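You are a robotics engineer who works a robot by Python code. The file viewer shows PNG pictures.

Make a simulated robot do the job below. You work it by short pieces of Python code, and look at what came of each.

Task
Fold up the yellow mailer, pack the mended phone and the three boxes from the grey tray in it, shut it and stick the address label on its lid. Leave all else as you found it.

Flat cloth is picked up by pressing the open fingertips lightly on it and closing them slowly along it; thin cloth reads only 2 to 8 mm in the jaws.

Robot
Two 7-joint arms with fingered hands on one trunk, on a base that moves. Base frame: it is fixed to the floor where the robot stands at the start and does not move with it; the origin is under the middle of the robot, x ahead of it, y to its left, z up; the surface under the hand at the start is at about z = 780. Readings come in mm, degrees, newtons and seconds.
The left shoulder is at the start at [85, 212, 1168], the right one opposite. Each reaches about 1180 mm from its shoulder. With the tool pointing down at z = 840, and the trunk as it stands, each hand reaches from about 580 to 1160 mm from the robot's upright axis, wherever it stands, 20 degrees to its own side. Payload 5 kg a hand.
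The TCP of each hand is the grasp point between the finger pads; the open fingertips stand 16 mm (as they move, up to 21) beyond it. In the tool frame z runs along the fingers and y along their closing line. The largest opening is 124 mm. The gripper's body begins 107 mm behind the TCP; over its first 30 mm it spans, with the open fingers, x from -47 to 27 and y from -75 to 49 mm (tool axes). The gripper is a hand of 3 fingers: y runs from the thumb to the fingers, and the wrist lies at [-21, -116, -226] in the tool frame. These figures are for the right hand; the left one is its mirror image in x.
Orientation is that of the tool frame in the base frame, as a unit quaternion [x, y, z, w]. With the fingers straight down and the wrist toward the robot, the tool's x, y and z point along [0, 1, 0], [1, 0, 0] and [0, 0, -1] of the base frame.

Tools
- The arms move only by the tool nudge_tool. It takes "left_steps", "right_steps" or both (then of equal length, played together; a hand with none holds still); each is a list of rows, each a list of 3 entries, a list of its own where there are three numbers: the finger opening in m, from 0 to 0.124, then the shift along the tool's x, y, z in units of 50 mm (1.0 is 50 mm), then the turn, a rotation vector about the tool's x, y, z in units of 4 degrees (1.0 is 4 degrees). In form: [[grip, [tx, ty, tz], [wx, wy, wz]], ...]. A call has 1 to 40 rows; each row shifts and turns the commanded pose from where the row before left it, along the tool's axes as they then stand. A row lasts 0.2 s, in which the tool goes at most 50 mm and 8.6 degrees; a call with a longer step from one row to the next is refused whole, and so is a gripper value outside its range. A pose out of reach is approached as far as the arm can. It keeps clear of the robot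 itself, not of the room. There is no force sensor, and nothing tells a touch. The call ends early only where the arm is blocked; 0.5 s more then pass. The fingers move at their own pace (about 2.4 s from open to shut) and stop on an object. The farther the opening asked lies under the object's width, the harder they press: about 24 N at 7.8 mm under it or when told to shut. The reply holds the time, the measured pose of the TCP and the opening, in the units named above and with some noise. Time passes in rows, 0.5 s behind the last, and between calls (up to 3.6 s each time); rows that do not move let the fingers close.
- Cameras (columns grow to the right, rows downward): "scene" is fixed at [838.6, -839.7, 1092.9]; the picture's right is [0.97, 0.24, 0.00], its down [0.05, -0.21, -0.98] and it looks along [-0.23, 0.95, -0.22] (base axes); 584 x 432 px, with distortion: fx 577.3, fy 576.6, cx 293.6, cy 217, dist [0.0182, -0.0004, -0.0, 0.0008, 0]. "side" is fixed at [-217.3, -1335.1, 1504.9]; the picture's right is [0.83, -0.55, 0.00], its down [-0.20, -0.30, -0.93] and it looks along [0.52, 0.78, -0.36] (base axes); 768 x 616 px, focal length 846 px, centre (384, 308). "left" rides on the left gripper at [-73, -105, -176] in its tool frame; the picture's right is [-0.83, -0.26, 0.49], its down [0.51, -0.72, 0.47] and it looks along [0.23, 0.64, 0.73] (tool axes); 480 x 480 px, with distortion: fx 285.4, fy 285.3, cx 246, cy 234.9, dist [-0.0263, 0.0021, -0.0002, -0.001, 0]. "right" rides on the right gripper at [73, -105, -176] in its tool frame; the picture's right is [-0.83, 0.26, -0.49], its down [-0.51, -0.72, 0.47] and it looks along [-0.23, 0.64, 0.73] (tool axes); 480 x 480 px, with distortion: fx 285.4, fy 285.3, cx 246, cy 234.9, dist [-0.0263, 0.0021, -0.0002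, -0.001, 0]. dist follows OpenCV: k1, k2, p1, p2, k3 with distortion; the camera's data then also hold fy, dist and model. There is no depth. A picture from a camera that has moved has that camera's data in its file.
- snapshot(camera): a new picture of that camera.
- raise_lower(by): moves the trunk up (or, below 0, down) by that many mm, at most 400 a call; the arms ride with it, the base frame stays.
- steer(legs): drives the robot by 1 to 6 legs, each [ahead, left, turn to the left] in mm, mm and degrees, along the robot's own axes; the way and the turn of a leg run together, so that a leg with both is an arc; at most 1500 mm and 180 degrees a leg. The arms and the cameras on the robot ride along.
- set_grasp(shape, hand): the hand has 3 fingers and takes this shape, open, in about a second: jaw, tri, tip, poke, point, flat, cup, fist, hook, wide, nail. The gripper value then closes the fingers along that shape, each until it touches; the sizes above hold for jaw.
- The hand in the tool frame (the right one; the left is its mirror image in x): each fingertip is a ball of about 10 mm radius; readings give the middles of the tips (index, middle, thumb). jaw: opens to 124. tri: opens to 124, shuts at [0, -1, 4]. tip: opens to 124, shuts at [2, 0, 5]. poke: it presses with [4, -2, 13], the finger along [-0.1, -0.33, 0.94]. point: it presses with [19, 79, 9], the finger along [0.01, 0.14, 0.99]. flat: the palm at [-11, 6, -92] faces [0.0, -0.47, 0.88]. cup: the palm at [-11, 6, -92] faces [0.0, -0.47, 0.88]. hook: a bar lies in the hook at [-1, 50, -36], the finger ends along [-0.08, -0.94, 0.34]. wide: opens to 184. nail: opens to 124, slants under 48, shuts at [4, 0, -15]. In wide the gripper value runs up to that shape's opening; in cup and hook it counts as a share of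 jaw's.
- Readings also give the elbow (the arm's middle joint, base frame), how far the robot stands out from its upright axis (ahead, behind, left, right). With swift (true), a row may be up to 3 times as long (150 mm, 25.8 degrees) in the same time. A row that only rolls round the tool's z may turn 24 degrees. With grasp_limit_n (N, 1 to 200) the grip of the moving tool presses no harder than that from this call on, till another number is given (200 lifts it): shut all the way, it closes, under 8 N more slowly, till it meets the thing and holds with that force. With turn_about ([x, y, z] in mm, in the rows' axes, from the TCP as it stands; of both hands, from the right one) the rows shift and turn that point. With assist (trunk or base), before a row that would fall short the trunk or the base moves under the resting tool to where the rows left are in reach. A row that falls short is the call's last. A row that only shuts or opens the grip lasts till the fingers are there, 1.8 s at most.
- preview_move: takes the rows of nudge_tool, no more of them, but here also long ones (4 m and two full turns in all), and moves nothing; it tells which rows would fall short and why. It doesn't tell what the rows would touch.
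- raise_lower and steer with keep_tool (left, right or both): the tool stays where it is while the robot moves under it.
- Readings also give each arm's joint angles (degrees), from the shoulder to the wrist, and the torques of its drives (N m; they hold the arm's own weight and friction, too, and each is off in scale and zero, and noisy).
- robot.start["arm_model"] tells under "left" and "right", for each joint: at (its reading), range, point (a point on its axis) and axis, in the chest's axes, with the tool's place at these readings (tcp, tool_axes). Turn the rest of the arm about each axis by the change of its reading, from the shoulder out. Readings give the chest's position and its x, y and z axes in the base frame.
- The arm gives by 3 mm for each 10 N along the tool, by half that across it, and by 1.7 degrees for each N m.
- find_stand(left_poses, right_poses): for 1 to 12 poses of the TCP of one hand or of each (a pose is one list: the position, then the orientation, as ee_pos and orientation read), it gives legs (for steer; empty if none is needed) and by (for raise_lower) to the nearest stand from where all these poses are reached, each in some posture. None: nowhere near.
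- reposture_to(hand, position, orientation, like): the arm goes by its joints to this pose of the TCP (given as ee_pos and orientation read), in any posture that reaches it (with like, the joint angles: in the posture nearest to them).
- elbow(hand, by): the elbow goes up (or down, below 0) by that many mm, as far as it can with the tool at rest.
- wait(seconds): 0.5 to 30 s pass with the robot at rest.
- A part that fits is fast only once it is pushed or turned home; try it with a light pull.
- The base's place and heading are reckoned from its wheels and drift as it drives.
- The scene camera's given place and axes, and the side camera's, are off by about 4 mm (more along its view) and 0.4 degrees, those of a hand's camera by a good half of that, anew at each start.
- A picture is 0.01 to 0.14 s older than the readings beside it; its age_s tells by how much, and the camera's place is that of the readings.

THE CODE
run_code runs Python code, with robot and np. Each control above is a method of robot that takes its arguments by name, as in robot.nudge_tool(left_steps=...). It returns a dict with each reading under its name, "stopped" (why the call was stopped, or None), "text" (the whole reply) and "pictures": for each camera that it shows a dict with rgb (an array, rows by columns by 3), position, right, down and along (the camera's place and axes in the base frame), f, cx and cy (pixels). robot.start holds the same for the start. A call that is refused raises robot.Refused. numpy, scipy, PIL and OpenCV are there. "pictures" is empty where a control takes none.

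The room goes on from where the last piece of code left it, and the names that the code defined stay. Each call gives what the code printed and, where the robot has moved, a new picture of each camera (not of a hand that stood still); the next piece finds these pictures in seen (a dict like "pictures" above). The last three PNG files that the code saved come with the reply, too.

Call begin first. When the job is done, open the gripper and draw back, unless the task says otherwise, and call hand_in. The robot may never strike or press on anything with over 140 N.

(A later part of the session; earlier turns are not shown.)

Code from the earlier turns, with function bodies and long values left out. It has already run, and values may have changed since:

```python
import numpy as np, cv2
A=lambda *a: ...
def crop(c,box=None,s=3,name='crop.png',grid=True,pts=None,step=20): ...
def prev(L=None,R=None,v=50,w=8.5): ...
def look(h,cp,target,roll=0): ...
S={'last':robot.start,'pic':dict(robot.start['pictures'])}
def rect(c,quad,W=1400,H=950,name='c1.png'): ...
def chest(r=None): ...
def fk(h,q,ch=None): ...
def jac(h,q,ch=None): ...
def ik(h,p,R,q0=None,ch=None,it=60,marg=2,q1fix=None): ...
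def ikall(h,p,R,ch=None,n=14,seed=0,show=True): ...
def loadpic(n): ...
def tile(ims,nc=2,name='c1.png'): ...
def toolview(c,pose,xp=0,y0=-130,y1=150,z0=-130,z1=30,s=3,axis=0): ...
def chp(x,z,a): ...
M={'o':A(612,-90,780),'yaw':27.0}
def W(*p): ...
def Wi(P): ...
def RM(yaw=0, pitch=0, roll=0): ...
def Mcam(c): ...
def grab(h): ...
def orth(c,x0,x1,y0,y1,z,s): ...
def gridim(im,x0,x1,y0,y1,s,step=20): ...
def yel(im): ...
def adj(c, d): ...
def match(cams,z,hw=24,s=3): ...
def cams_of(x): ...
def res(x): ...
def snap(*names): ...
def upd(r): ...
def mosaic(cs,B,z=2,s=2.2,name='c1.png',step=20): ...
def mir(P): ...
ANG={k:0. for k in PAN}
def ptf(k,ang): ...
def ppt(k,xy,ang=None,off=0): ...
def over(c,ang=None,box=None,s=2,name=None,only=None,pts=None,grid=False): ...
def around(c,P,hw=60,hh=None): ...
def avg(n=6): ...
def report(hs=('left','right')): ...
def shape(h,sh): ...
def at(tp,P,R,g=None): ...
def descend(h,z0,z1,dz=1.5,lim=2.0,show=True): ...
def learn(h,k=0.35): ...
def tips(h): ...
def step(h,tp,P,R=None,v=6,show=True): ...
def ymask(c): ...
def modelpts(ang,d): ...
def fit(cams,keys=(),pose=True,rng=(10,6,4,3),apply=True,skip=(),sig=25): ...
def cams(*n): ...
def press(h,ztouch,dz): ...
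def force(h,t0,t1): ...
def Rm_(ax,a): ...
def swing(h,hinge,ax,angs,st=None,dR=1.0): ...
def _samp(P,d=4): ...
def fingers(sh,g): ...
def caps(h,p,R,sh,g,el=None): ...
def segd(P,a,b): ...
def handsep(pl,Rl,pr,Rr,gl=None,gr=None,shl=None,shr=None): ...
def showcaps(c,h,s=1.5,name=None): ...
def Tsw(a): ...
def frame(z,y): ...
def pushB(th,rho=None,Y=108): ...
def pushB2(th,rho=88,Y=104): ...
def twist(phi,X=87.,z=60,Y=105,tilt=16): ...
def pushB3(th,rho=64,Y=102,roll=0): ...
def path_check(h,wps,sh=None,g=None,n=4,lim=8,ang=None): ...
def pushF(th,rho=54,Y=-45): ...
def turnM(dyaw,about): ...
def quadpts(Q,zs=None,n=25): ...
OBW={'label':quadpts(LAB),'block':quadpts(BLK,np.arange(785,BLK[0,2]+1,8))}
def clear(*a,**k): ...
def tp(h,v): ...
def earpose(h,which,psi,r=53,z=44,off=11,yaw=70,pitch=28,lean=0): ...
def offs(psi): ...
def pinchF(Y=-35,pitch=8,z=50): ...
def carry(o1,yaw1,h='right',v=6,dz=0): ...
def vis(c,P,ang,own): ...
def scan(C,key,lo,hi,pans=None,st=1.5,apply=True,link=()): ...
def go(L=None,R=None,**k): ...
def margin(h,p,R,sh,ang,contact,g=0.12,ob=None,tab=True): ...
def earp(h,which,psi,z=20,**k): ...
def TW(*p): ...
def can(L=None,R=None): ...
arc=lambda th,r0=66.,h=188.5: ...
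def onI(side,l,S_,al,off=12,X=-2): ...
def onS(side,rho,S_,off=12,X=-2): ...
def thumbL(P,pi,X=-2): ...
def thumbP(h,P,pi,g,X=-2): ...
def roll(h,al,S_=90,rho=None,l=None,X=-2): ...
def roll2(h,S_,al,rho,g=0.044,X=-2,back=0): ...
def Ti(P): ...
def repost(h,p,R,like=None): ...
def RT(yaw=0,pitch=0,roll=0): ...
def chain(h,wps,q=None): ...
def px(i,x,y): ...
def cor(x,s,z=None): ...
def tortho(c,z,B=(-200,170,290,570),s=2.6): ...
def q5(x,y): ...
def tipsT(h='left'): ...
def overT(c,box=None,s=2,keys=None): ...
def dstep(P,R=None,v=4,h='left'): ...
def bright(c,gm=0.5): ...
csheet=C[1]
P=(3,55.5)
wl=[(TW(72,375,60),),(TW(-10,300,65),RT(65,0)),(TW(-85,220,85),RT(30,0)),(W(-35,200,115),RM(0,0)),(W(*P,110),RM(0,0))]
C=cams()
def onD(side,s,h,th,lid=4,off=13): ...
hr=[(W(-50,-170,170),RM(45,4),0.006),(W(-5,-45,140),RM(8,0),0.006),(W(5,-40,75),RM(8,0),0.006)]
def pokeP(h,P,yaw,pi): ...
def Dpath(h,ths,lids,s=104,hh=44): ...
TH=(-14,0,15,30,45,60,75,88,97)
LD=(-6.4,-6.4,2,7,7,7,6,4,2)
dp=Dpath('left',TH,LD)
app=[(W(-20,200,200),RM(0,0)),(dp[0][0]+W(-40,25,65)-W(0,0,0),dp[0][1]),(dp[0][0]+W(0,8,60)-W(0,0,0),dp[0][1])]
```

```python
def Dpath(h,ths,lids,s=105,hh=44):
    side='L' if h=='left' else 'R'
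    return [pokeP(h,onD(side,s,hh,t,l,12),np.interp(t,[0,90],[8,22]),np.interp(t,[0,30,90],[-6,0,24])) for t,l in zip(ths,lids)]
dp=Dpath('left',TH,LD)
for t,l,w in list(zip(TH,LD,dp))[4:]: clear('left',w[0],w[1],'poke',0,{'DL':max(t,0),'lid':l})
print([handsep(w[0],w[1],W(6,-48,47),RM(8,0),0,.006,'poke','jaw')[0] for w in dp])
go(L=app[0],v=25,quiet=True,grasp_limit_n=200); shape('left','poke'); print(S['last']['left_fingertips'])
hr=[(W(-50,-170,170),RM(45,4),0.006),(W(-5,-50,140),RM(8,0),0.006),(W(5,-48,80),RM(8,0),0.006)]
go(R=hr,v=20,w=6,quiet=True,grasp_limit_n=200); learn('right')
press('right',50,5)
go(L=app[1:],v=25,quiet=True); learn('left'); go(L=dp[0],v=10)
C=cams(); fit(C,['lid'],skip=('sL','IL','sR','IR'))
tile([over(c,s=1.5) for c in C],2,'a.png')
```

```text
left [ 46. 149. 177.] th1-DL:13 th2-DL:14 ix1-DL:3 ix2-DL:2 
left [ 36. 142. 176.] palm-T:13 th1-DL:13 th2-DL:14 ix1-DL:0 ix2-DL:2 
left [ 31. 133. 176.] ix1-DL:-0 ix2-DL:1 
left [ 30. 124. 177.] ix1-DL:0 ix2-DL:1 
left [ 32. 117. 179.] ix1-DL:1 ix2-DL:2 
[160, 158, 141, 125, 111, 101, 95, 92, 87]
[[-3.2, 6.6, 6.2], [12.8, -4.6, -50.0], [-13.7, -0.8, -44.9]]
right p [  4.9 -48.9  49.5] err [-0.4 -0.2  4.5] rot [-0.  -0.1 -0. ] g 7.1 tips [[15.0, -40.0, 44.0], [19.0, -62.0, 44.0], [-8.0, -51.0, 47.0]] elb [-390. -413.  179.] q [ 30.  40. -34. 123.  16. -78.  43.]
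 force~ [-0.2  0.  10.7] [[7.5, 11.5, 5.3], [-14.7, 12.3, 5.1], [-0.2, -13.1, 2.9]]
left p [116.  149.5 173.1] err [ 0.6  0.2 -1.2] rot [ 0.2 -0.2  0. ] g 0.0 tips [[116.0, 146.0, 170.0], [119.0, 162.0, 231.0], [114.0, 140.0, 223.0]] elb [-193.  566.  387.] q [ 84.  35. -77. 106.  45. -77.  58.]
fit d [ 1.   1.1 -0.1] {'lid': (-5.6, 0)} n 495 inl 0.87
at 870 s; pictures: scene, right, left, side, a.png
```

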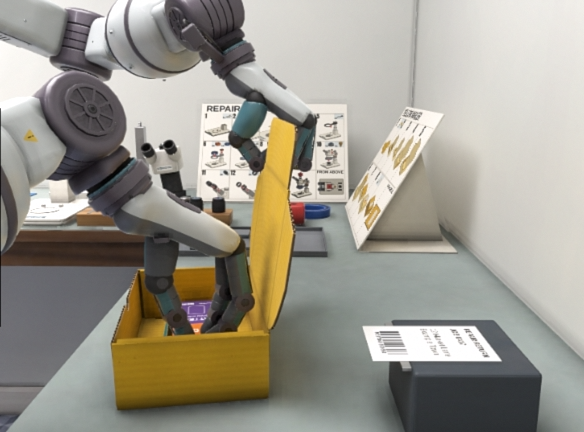

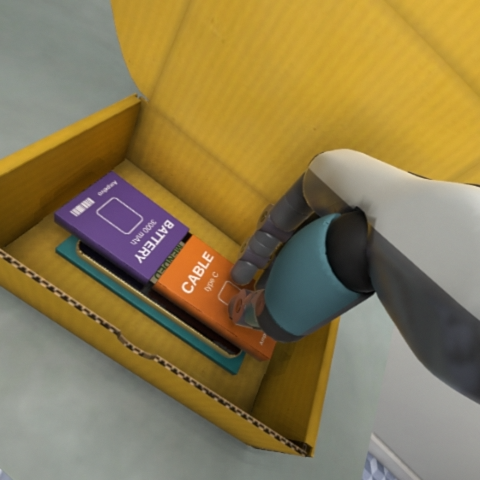

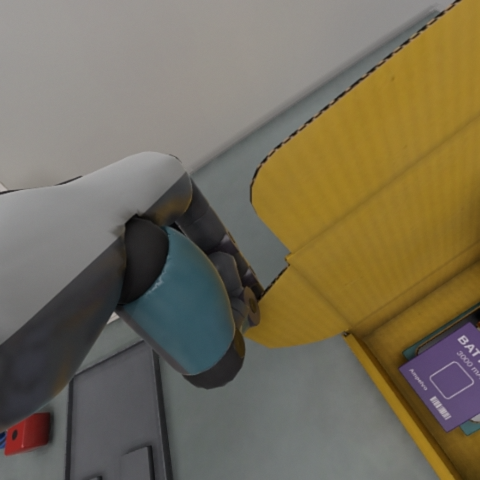

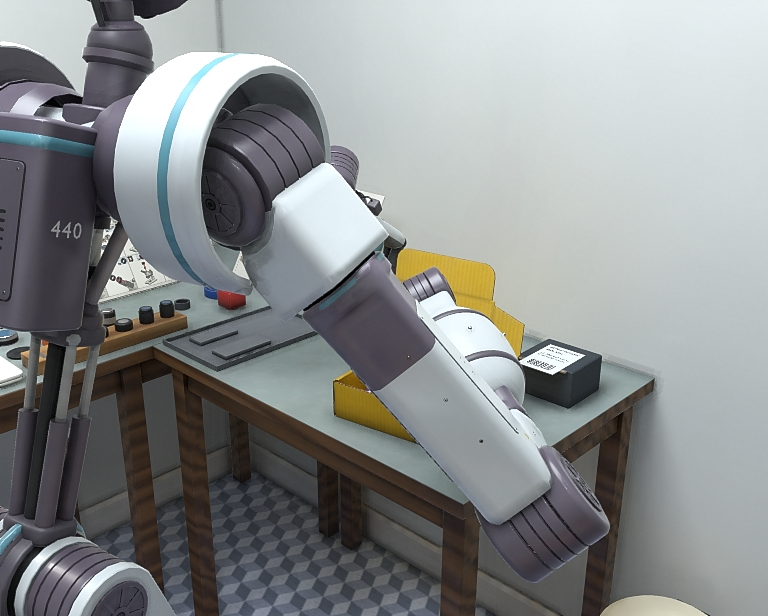

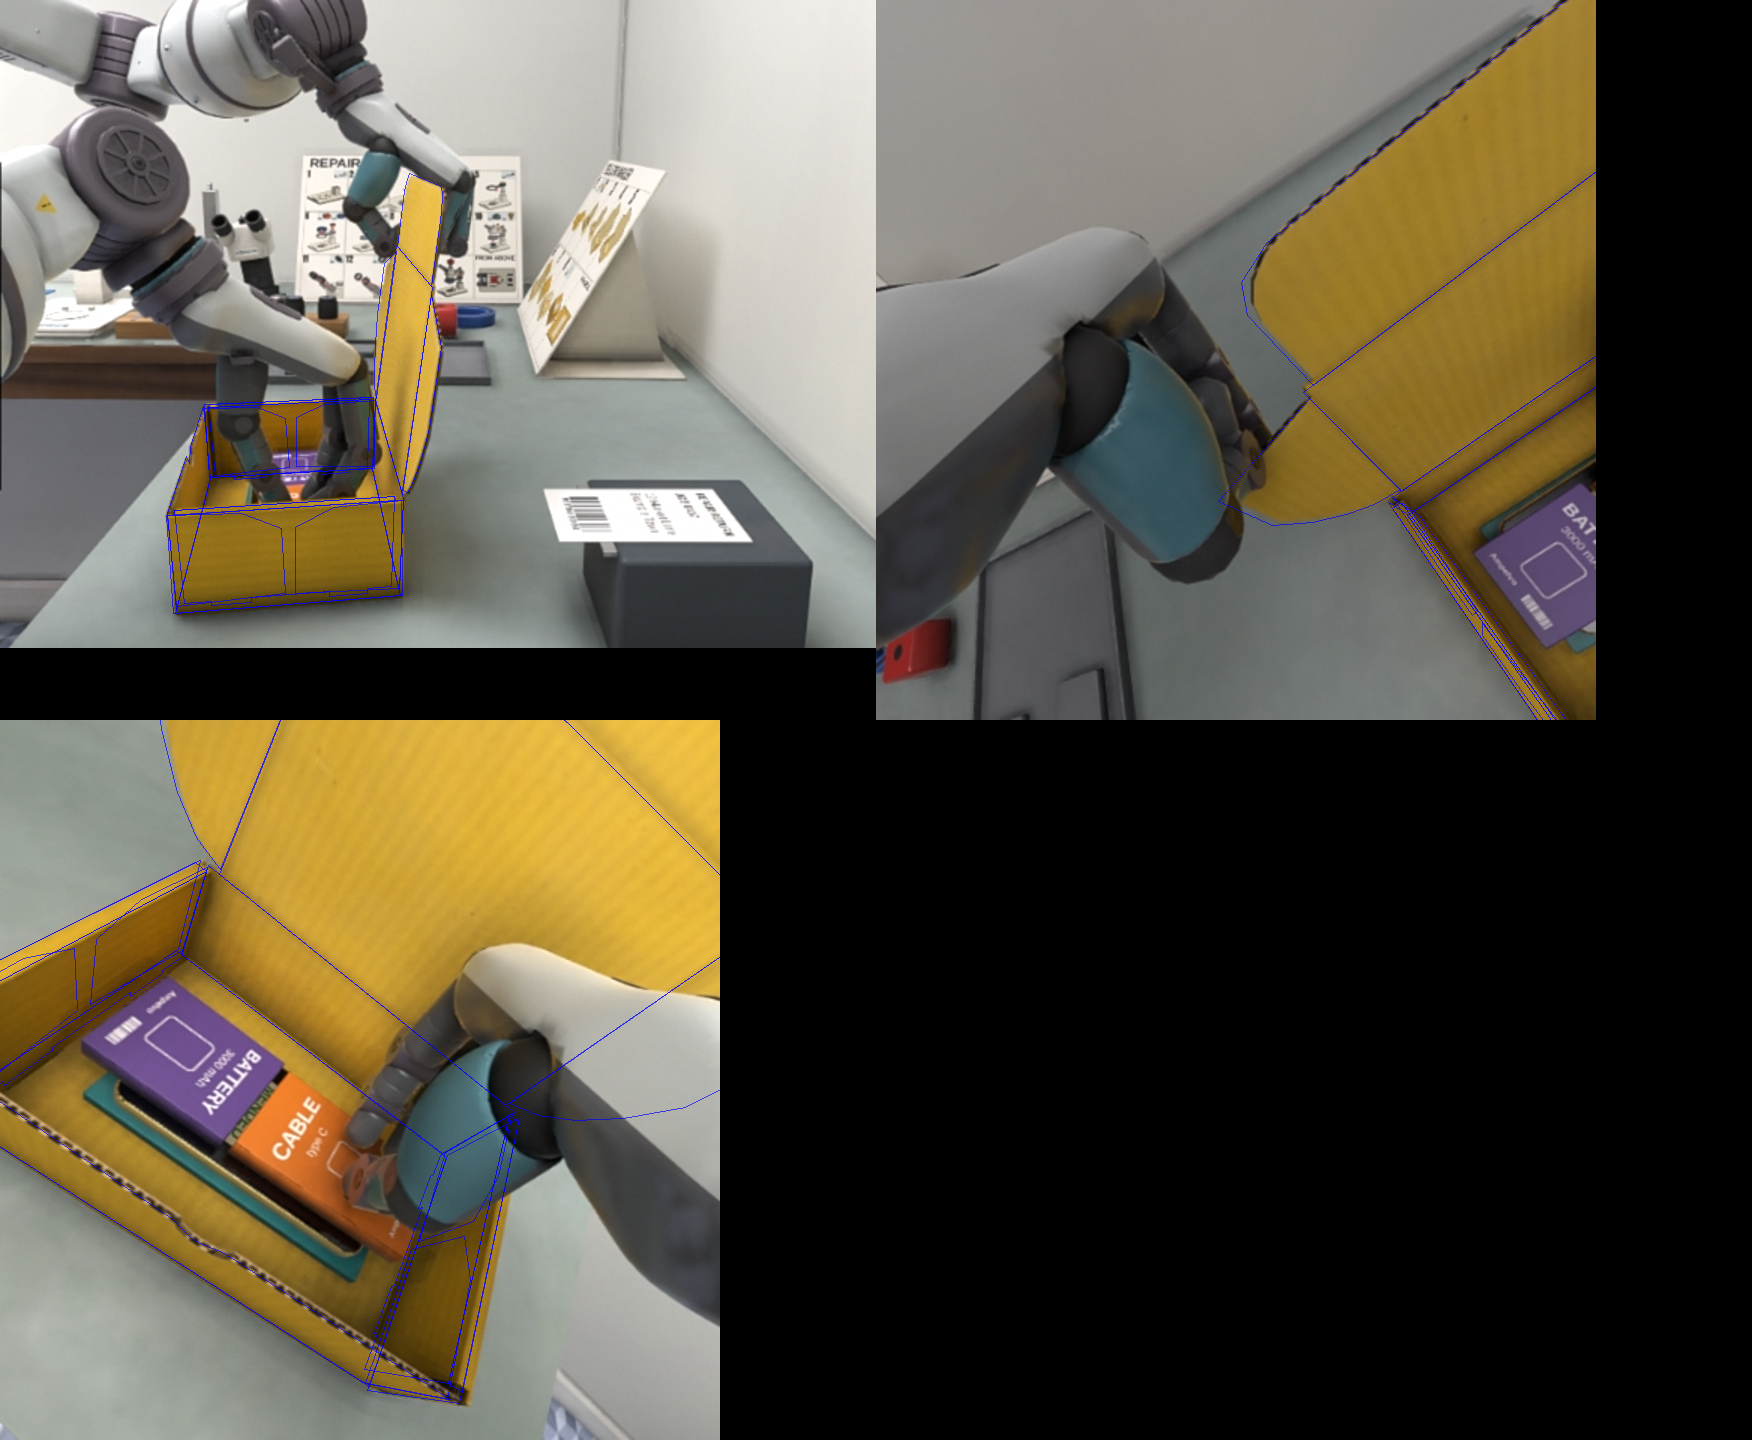

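```python
def pokeP(h,P,yaw,pi):
    sg=1 if h=='left' else -1
    return at(A(-3.3*sg,6,6),P,RM(-yaw*sg,pi),None)
dp=Dpath('left',TH,LD)
pR=Wi(S['right'][0]); go(R=(W(pR[0],pR[1],43.5),),v=2,quiet=True)
go(L=dp[1:5],v=6,w=3)
ANG.update(DL=45,lid=7)
C=cams(); fit(C,['lid','DL'],skip=('sL','IL','sR','IR'))
tile([over(c,s=1.5) for c in C],2,'a.png'); report(['right'])
```

```text
left p [ 41.2 149.7 177.2] err [ 0.5  0.7 -1. ] rot [ 0.   0.1 -0.1] g 0.0 tips [[42.0, 145.0, 174.0], [35.0, 165.0, 234.0], [30.0, 144.0, 227.0]] elb [-255.  614.  373.] q [ 79.  43. -78. 123.  31. -71.  62.]
fit d [ 0.6 -0.1 -0.1] {'lid': (13.7, 19), 'DL': (35.6, 34)} n 648 inl 0.61
right p [  3.7 -48.9  49.5] err [-0.3  0.7  6. ] rot [ 0.2 -0.3 -0. ] g 8.7 tips [[15.0, -40.0, 44.0], [18.0, -62.0, 44.0], [-10.0, -52.0, 47.0]] elb [-392. -414.  177.] q [ 30.  40. -34. 123.  16. -78.  43.]
at 874 s; pictures: scene, left, side, a.png
```

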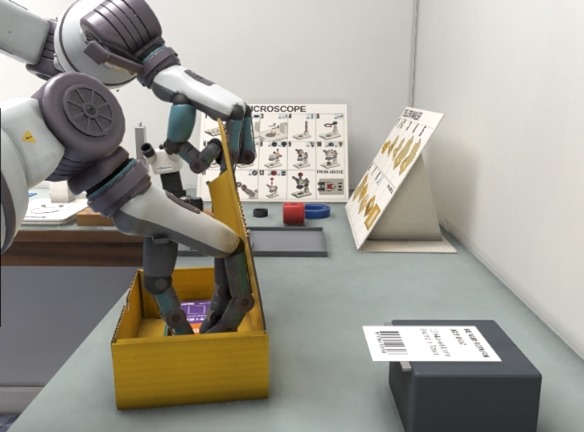

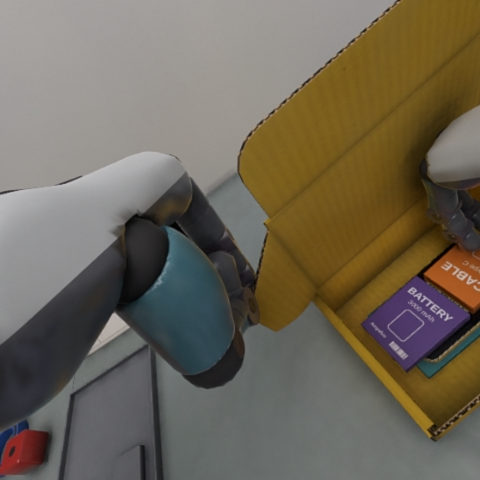

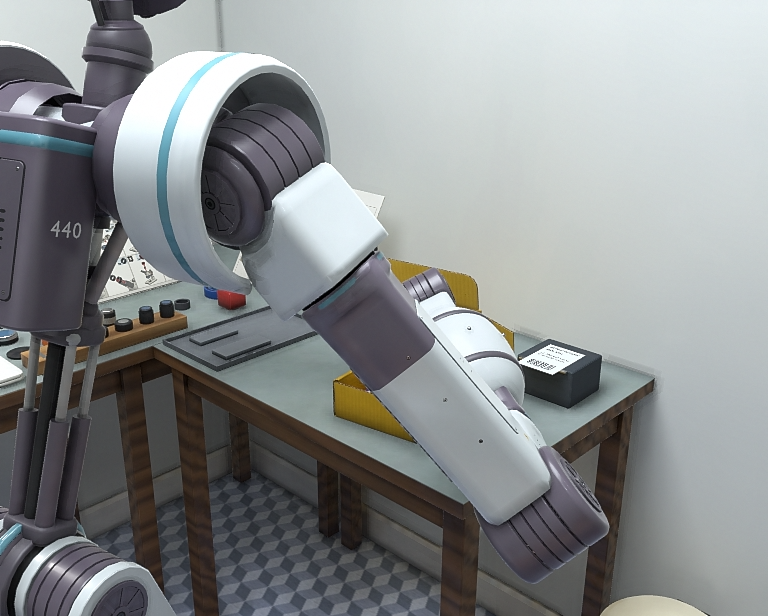

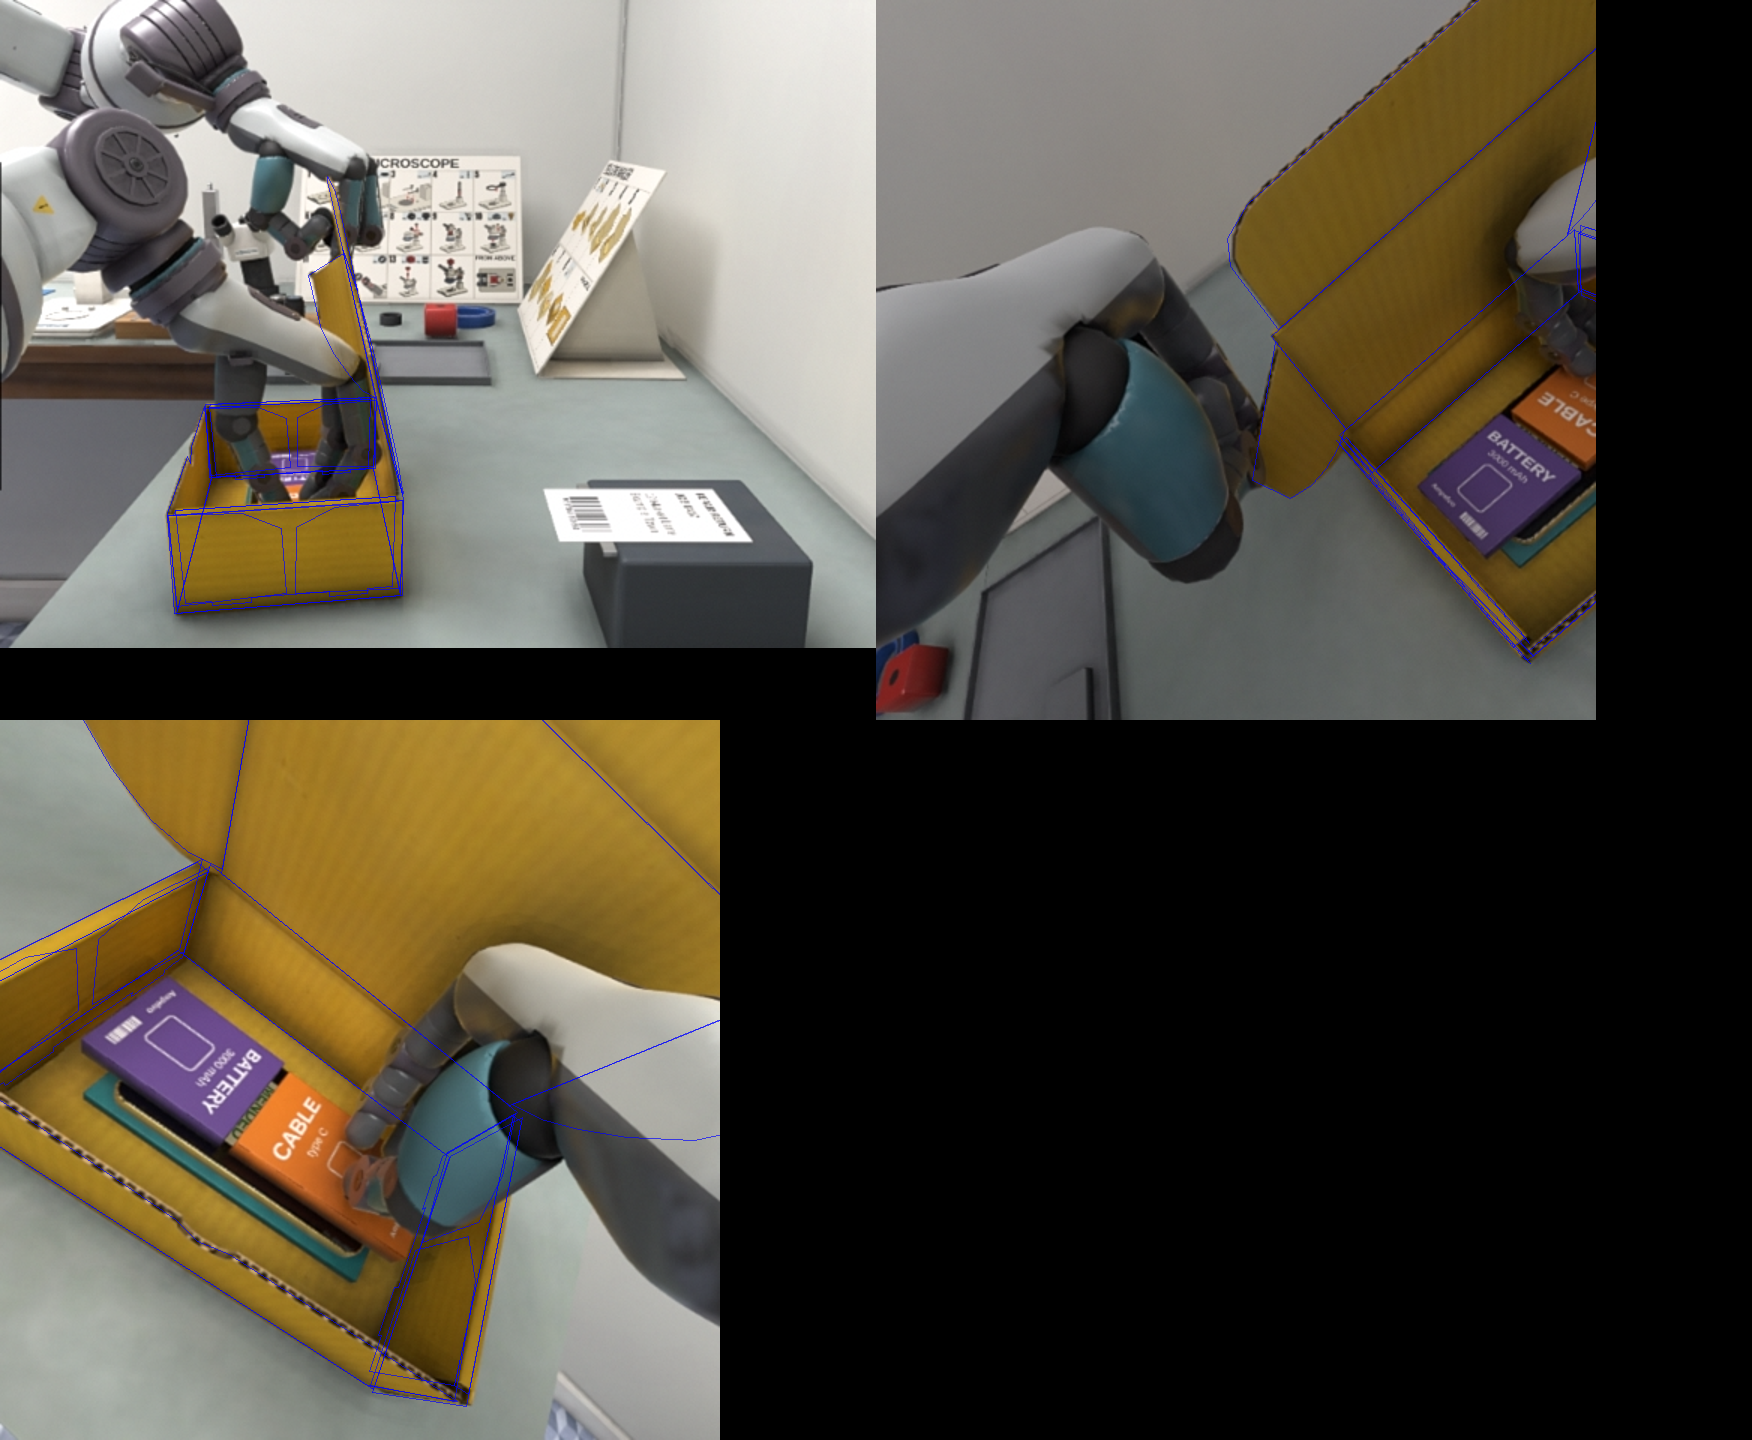

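```python
dp=Dpath('left',(48,60,75,86,95),(13.5,13.5,13,12,11))
go(L=dp,v=5,w=3)
ANG.update(DL=93,lid=10)
C1=cams(); fit(C1,['lid','DL'],skip=('sL','IL','sR','IR')); a1=dict(ANG)
p=S['left'][0]; go(L=[(p+W(10,30,0)-W(0,0,0),),(p+W(10,60,20)-W(0,0,0),),(p+W(-20,80,50)-W(0,0,0),)],v=8,quiet=True)
ANG.update(DL=64,lid=3)
C=cams(); fit(C,['lid','DL'],skip=('sL','IL','sR','IR'))
tile([over(c,a1,s=1.3) for c in C1[:2]]+[over(c,s=1.3) for c in C[:2]],2,'a.png'); report(['right'])
```

```text
left p [ 10.9 118.9 170. ] err [-0.   0.3 -0.2] rot [ 0.2 -0.1 -0. ] g 0.0 tips [[8.0, 114.0, 167.0], [-10.0, 141.0, 221.0], [-15.0, 121.0, 212.0]] elb [-306.  634.  333.] q [ 70.  47. -80. 130.   4. -60.  68.]
fit d [-0.6 -0.3  0.1] {'lid': (12.0, 8), 'DL': (91.6, 22)} n 623 inl 0.82
fit d [-0.1 -1.   0.1] {'lid': (7.3, 6), 'DL': (57.2, 33)} n 567 inl 0.67
right p [  5.  -46.4  49.6] err [0.5 2.  6.1] rot [ 0.1 -0.   0.1] g 7.1 tips [[17.0, -36.0, 44.0], [19.0, -61.0, 44.0], [-9.0, -49.0, 45.0]] elb [-389. -409.  180.] q [ 31.  39. -34. 123.  16. -79.  43.]
at 880 s; pictures: scene, left, side, a.png
```

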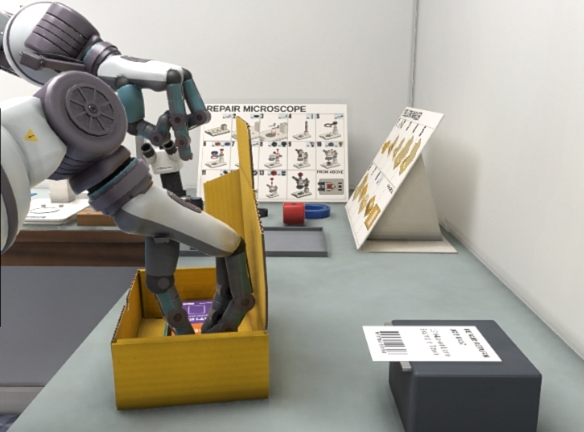

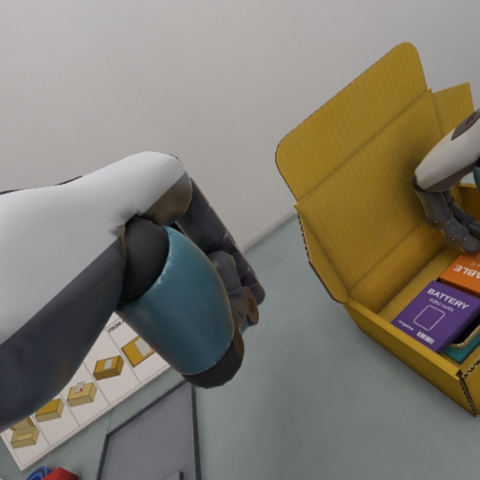

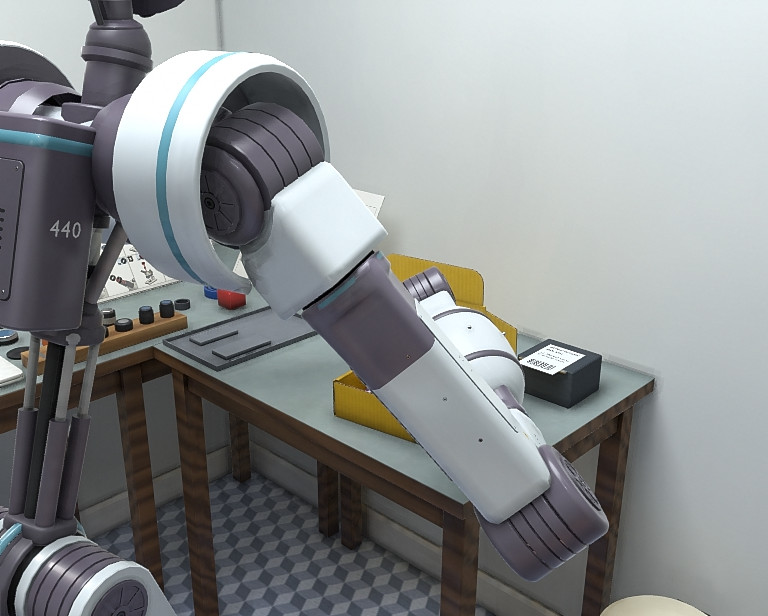

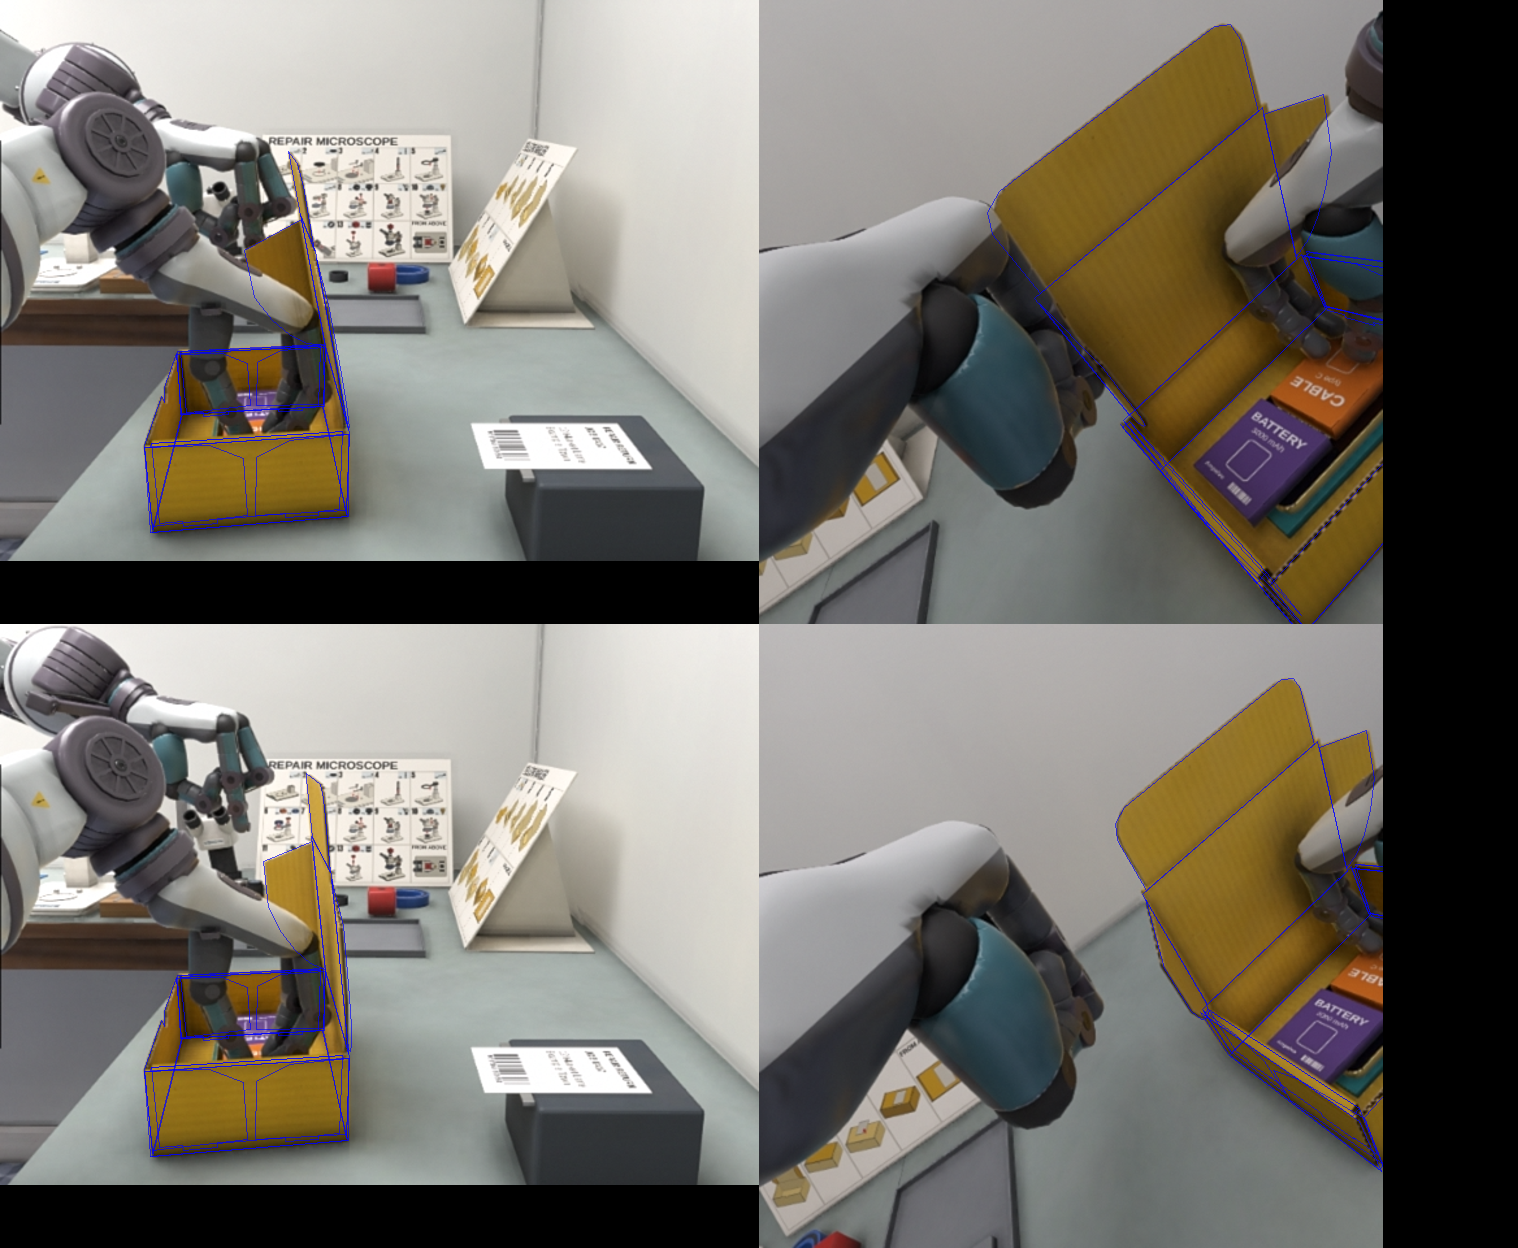

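```python
pR=Wi(S['right'][0])
go(R=[(W(pR[0],pR[1],60),)],v=6,quiet=True)
wr=[(W(-12,-50,110),),(W(-40,-110,170),),(W(-30,-210,205),RM(0,0))]
path_check('right',wr); go(R=wr,v=25,quiet=True); shape('right','poke'); print(S['last']['right_fingertips'])
go(L=(W(-70,190,215),RM(-8,0)),v=25,quiet=True); shape('left','jaw')
hl=[(W(-70,170,200),RM(-8,0),0.006),(W(-50,60,160),RM(-8,0),0.006),(W(-10,46,110),RM(-8,0),0.006),(W(5,46,70),RM(-8,0),0.006)]
go(L=hl[0],v=10,quiet=True); upd(robot.wait(seconds=2))
path_check('left',hl[1:]); print([handsep(w[0],w[1],*S['right'][:2])[0] for w in hl])
go(L=hl[1:],v=20,quiet=True); learn('left')
press('left',46,6.5)
C=cams(); fit(C,['lid','DL','DR'],skip=('sL','IL','sR','IR'))
l0=ANG['lid']
TH=(-14,0,15,30,45); LD=(l0,l0,l0+4,13,13.5)
dp=Dpath('right',TH,LD)
app=[(dp[0][0]+W(-40,-25,65)-W(0,0,0),dp[0][1]),(dp[0][0]+W(0,-8,60)-W(0,0,0),dp[0][1])]
path_check('right',app+dp[:1]); print(can(R=app+dp)); chain('right',app+dp)
tile([over(c,s=1.3) for c in C],2,'a.png')
```

```text
right [  0. -49.  72.] palm-lid:6 palm-lid:3 
   right [ -4. -49.  85.] palm-lid:6 
[[4.8, 6.2, 5.1], [-12.5, -4.0, -50.4], [14.7, 0.2, -45.5]]
   left [ -6.  46. 100.] palm-lid:7 
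   left [-2. 46. 90.] palm-lid:8 palm-lid:4 
   left [ 1. 46. 80.] palm-lid:5 palm-lid:1 md0-lid:7 
   left [ 5. 46. 70.] palm-lid:2 palm-lid:-2 md0-lid:4 
[214, 109, 114, 138]
left p [ 4.4 45.4 46.7] err [-0.1 -0.6  7.2] rot [-0.3 -0.  -0.3] g 6.4 tips [[16.0, 36.0, 41.0], [19.0, 58.0, 42.0], [-9.0, 47.0, 42.0]] elb [-215.  514.  297.] q [ 73.  28. -87. 113.  21. -78.  75.]
 force~ [-0.4  0.7  9.7] [[-7.9, 13.0, 5.3], [14.6, 12.9, 4.7], [-0.4, -13.7, 4.2]]
fit d [-0.7 -2.8  0.1] {'lid': (7.2, 11), 'DL': (46.7, 10), 'DR': (2.4, 35)} n 555 inl 0.68
True
 tcpT [  38. -258.  248.] q [ 46.  53. -21. 124.  48. -92.  36.] 0 elb [ 460. -810. 1077.] wristT [ -42. -307.  485.]
 tcpT [  74. -234.  243.] q [ 51.  48. -25. 118.  45. -93.  34.] 0 elb [ 480. -772. 1068.] wristT [  -6. -283.  480.]
 tcpT [  73. -226.  183.] q [ 46.  47. -27. 117.  41. -87.  34.] 0 elb [ 461. -775. 1046.] wristT [  -7. -275.  420.]
 tcpT [  63. -232.  182.] q [ 45.  49. -26. 118.  41. -87.  35.] 0 elb [ 455. -785. 1048.] wristT [ -17. -281.  419.]
 tcpT [  45. -237.  180.] q [ 40.  51. -24. 122.  41. -83.  34.] 0 elb [ 438. -811. 1051.] wristT [ -45. -294.  412.]
 tcpT [  30. -239.  177.] q [ 36.  53. -23. 125.  40. -78.  34.] 0 elb [ 422. -832. 1055.] wristT [ -68. -304.  403.]
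 tcpT [  17. -237.  174.] q [ 30.  55. -21. 129.  36. -70.  34.] 0 elb [ 398. -858. 1058.] wristT [ -99. -316.  387.]
at 897 s; pictures: scene, right, left, side, a.png
```

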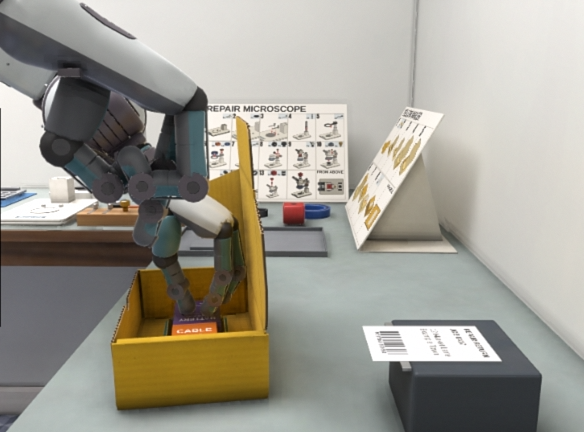

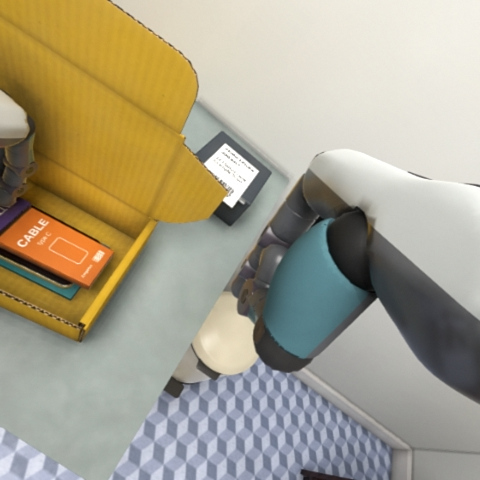

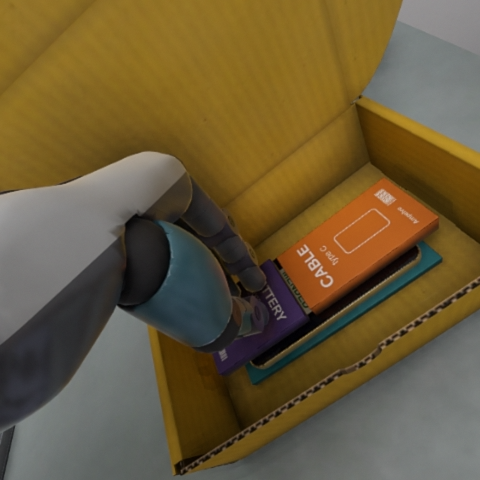

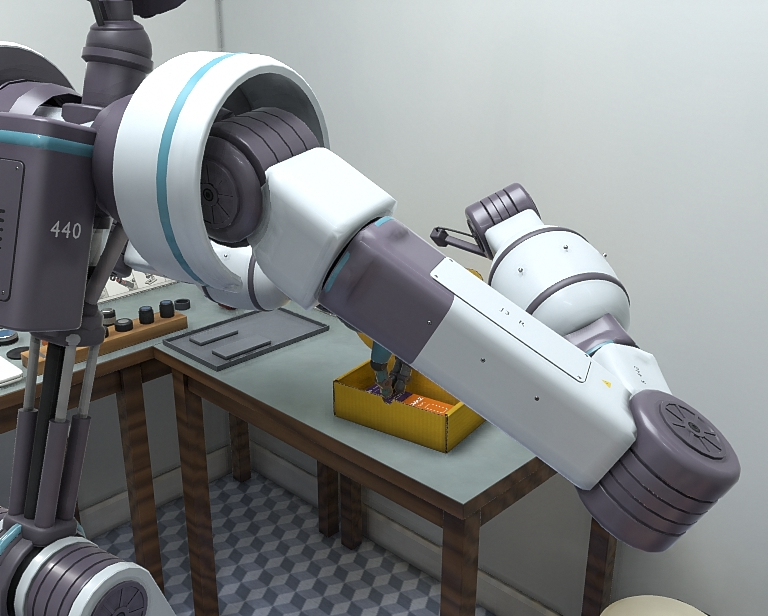

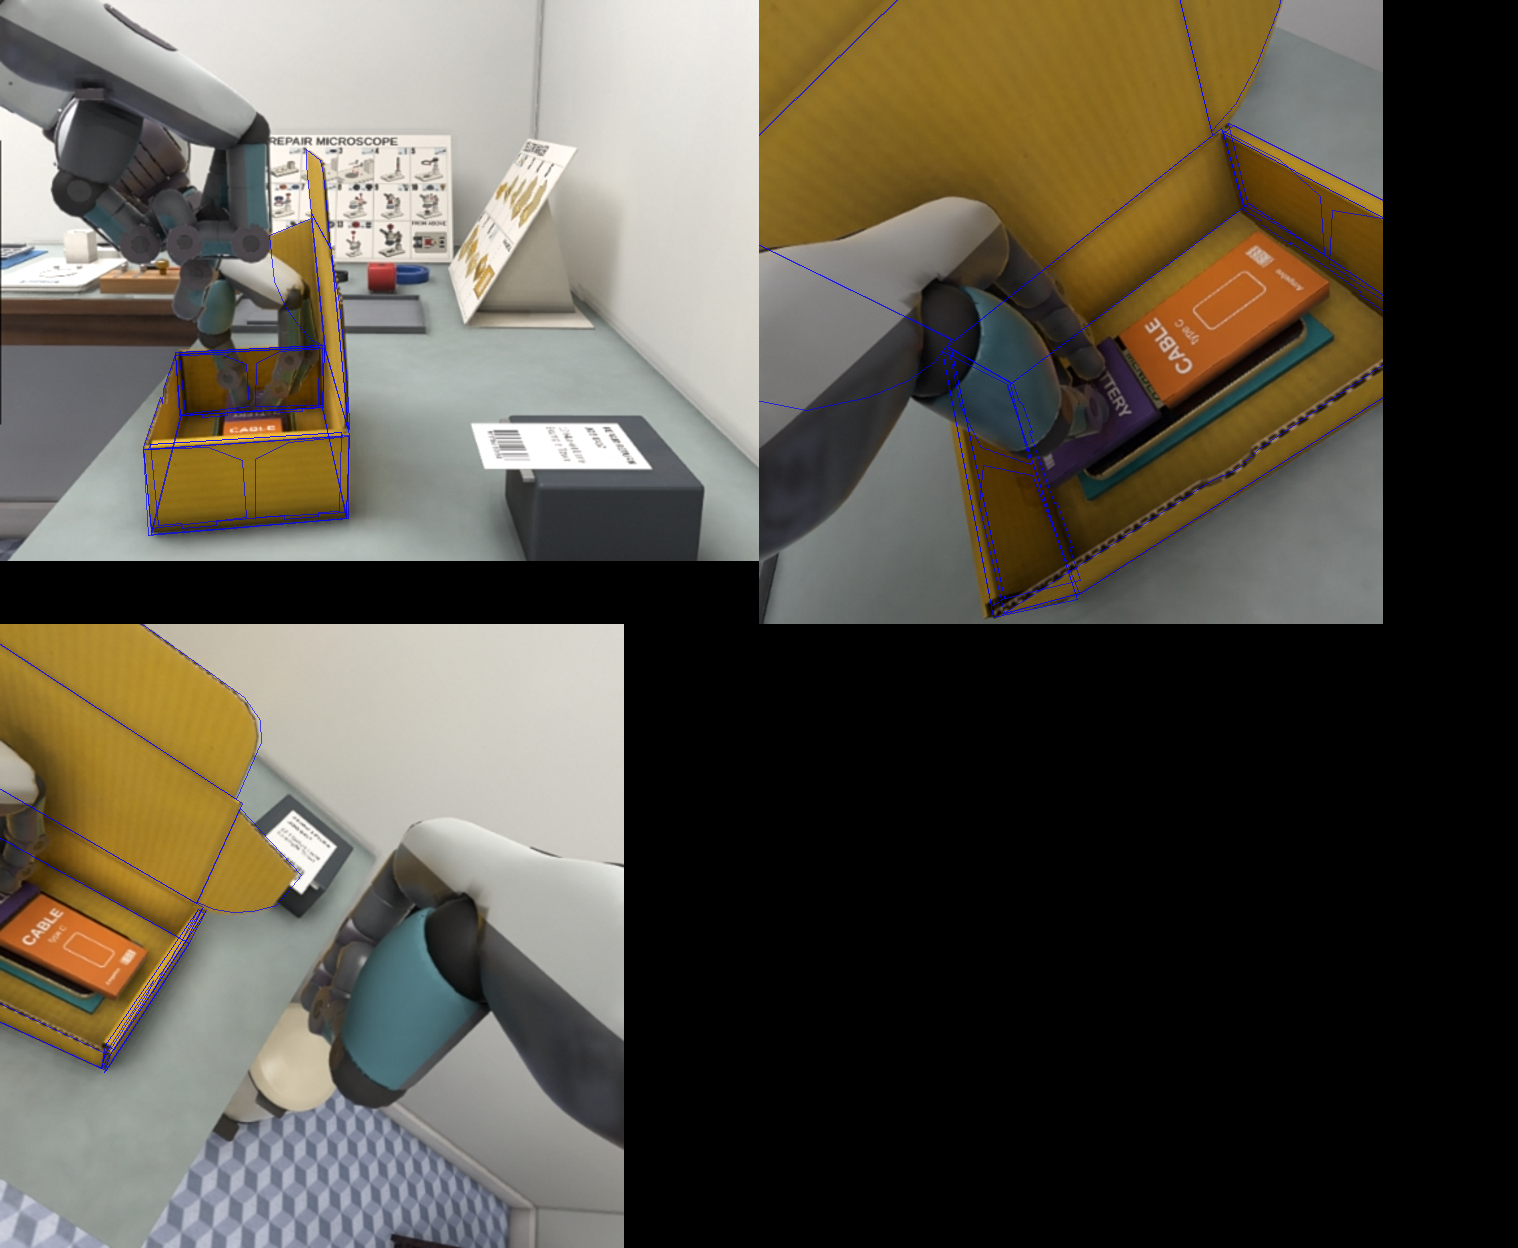

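```python
M['o']=W(0.3,1.8,0); ANG.update(DL=57,DR=0)
TH=(-14,0,15,30,48,60,75,86,95); LD=(7,7,11,13,13.5,13.5,13,12,11)
dp=Dpath('right',TH,LD)
app=[(dp[0][0]+W(-40,-25,65)-W(0,0,0),dp[0][1]),(dp[0][0]+W(0,-8,60)-W(0,0,0),dp[0][1])]
print(can(R=app+dp),[handsep(*S['left'][:2],w[0],w[1])[0] for w in dp])
go(R=app,v=25,quiet=True); learn('right'); go(R=dp[0],v=10,quiet=True); c0=snap('right'); a0=dict(ANG)
go(R=dp[1:],v=5.5,w=3)
ANG.update(DR=92,lid=12)
C1=cams(); fit(C1,['lid','DR'],skip=('sL','IL','sR','IR')); a1=dict(ANG)
p=S['right'][0]; go(R=[(p+W(10,-30,0)-W(0,0,0),),(p+W(10,-60,20)-W(0,0,0),),(p+W(-20,-80,50)-W(0,0,0),)],v=8,quiet=True)
ANG.update(DR=57,lid=8)
C=cams(); fit(C,['lid','DR'],skip=('sL','IL','sR','IR'))
tile([over(c0,a0,s=1.3),over(C1[2],a1,s=1.3),over(C[0],s=1.3),over(C[2],s=1.3)],2,'a.png'); report(['left'])
```

```text
True [151, 150, 136, 124, 109, 103, 99, 97, 94]
right p [  12.3 -118.9  170. ] err [ 1.3 -0.2 -0.2] rot [-0.3 -0.1  0.2] g 0.0 tips [[12.0, -114.0, 166.0], [-8.0, -141.0, 220.0], [-14.0, -119.0, 215.0]] elb [-481. -515.  254.] q [ 14.  54. -14. 134.  22. -48.  33.]
fit d [ 0.2 -0.8 -0.3] {'lid': (12.5, 22), 'DR': (94.0, 36)} n 610 inl 0.7
fit d [0.1 0.1 0.1] {'lid': (7.4, 19), 'DR': (66.9, 50)} n 575 inl 0.81
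left p [ 5.  45.4 47.9] err [ 0.6 -2.3  8.4] rot [-0.3 -0.  -0.1] g 7.4 tips [[17.0, 35.0, 43.0], [20.0, 58.0, 44.0], [-9.0, 47.0, 44.0]] elb [-219.  512.  295.] q [ 73.  28. -87. 113.  21. -78.  75.]
at 912 s; pictures: scene, right, side, a.png
```

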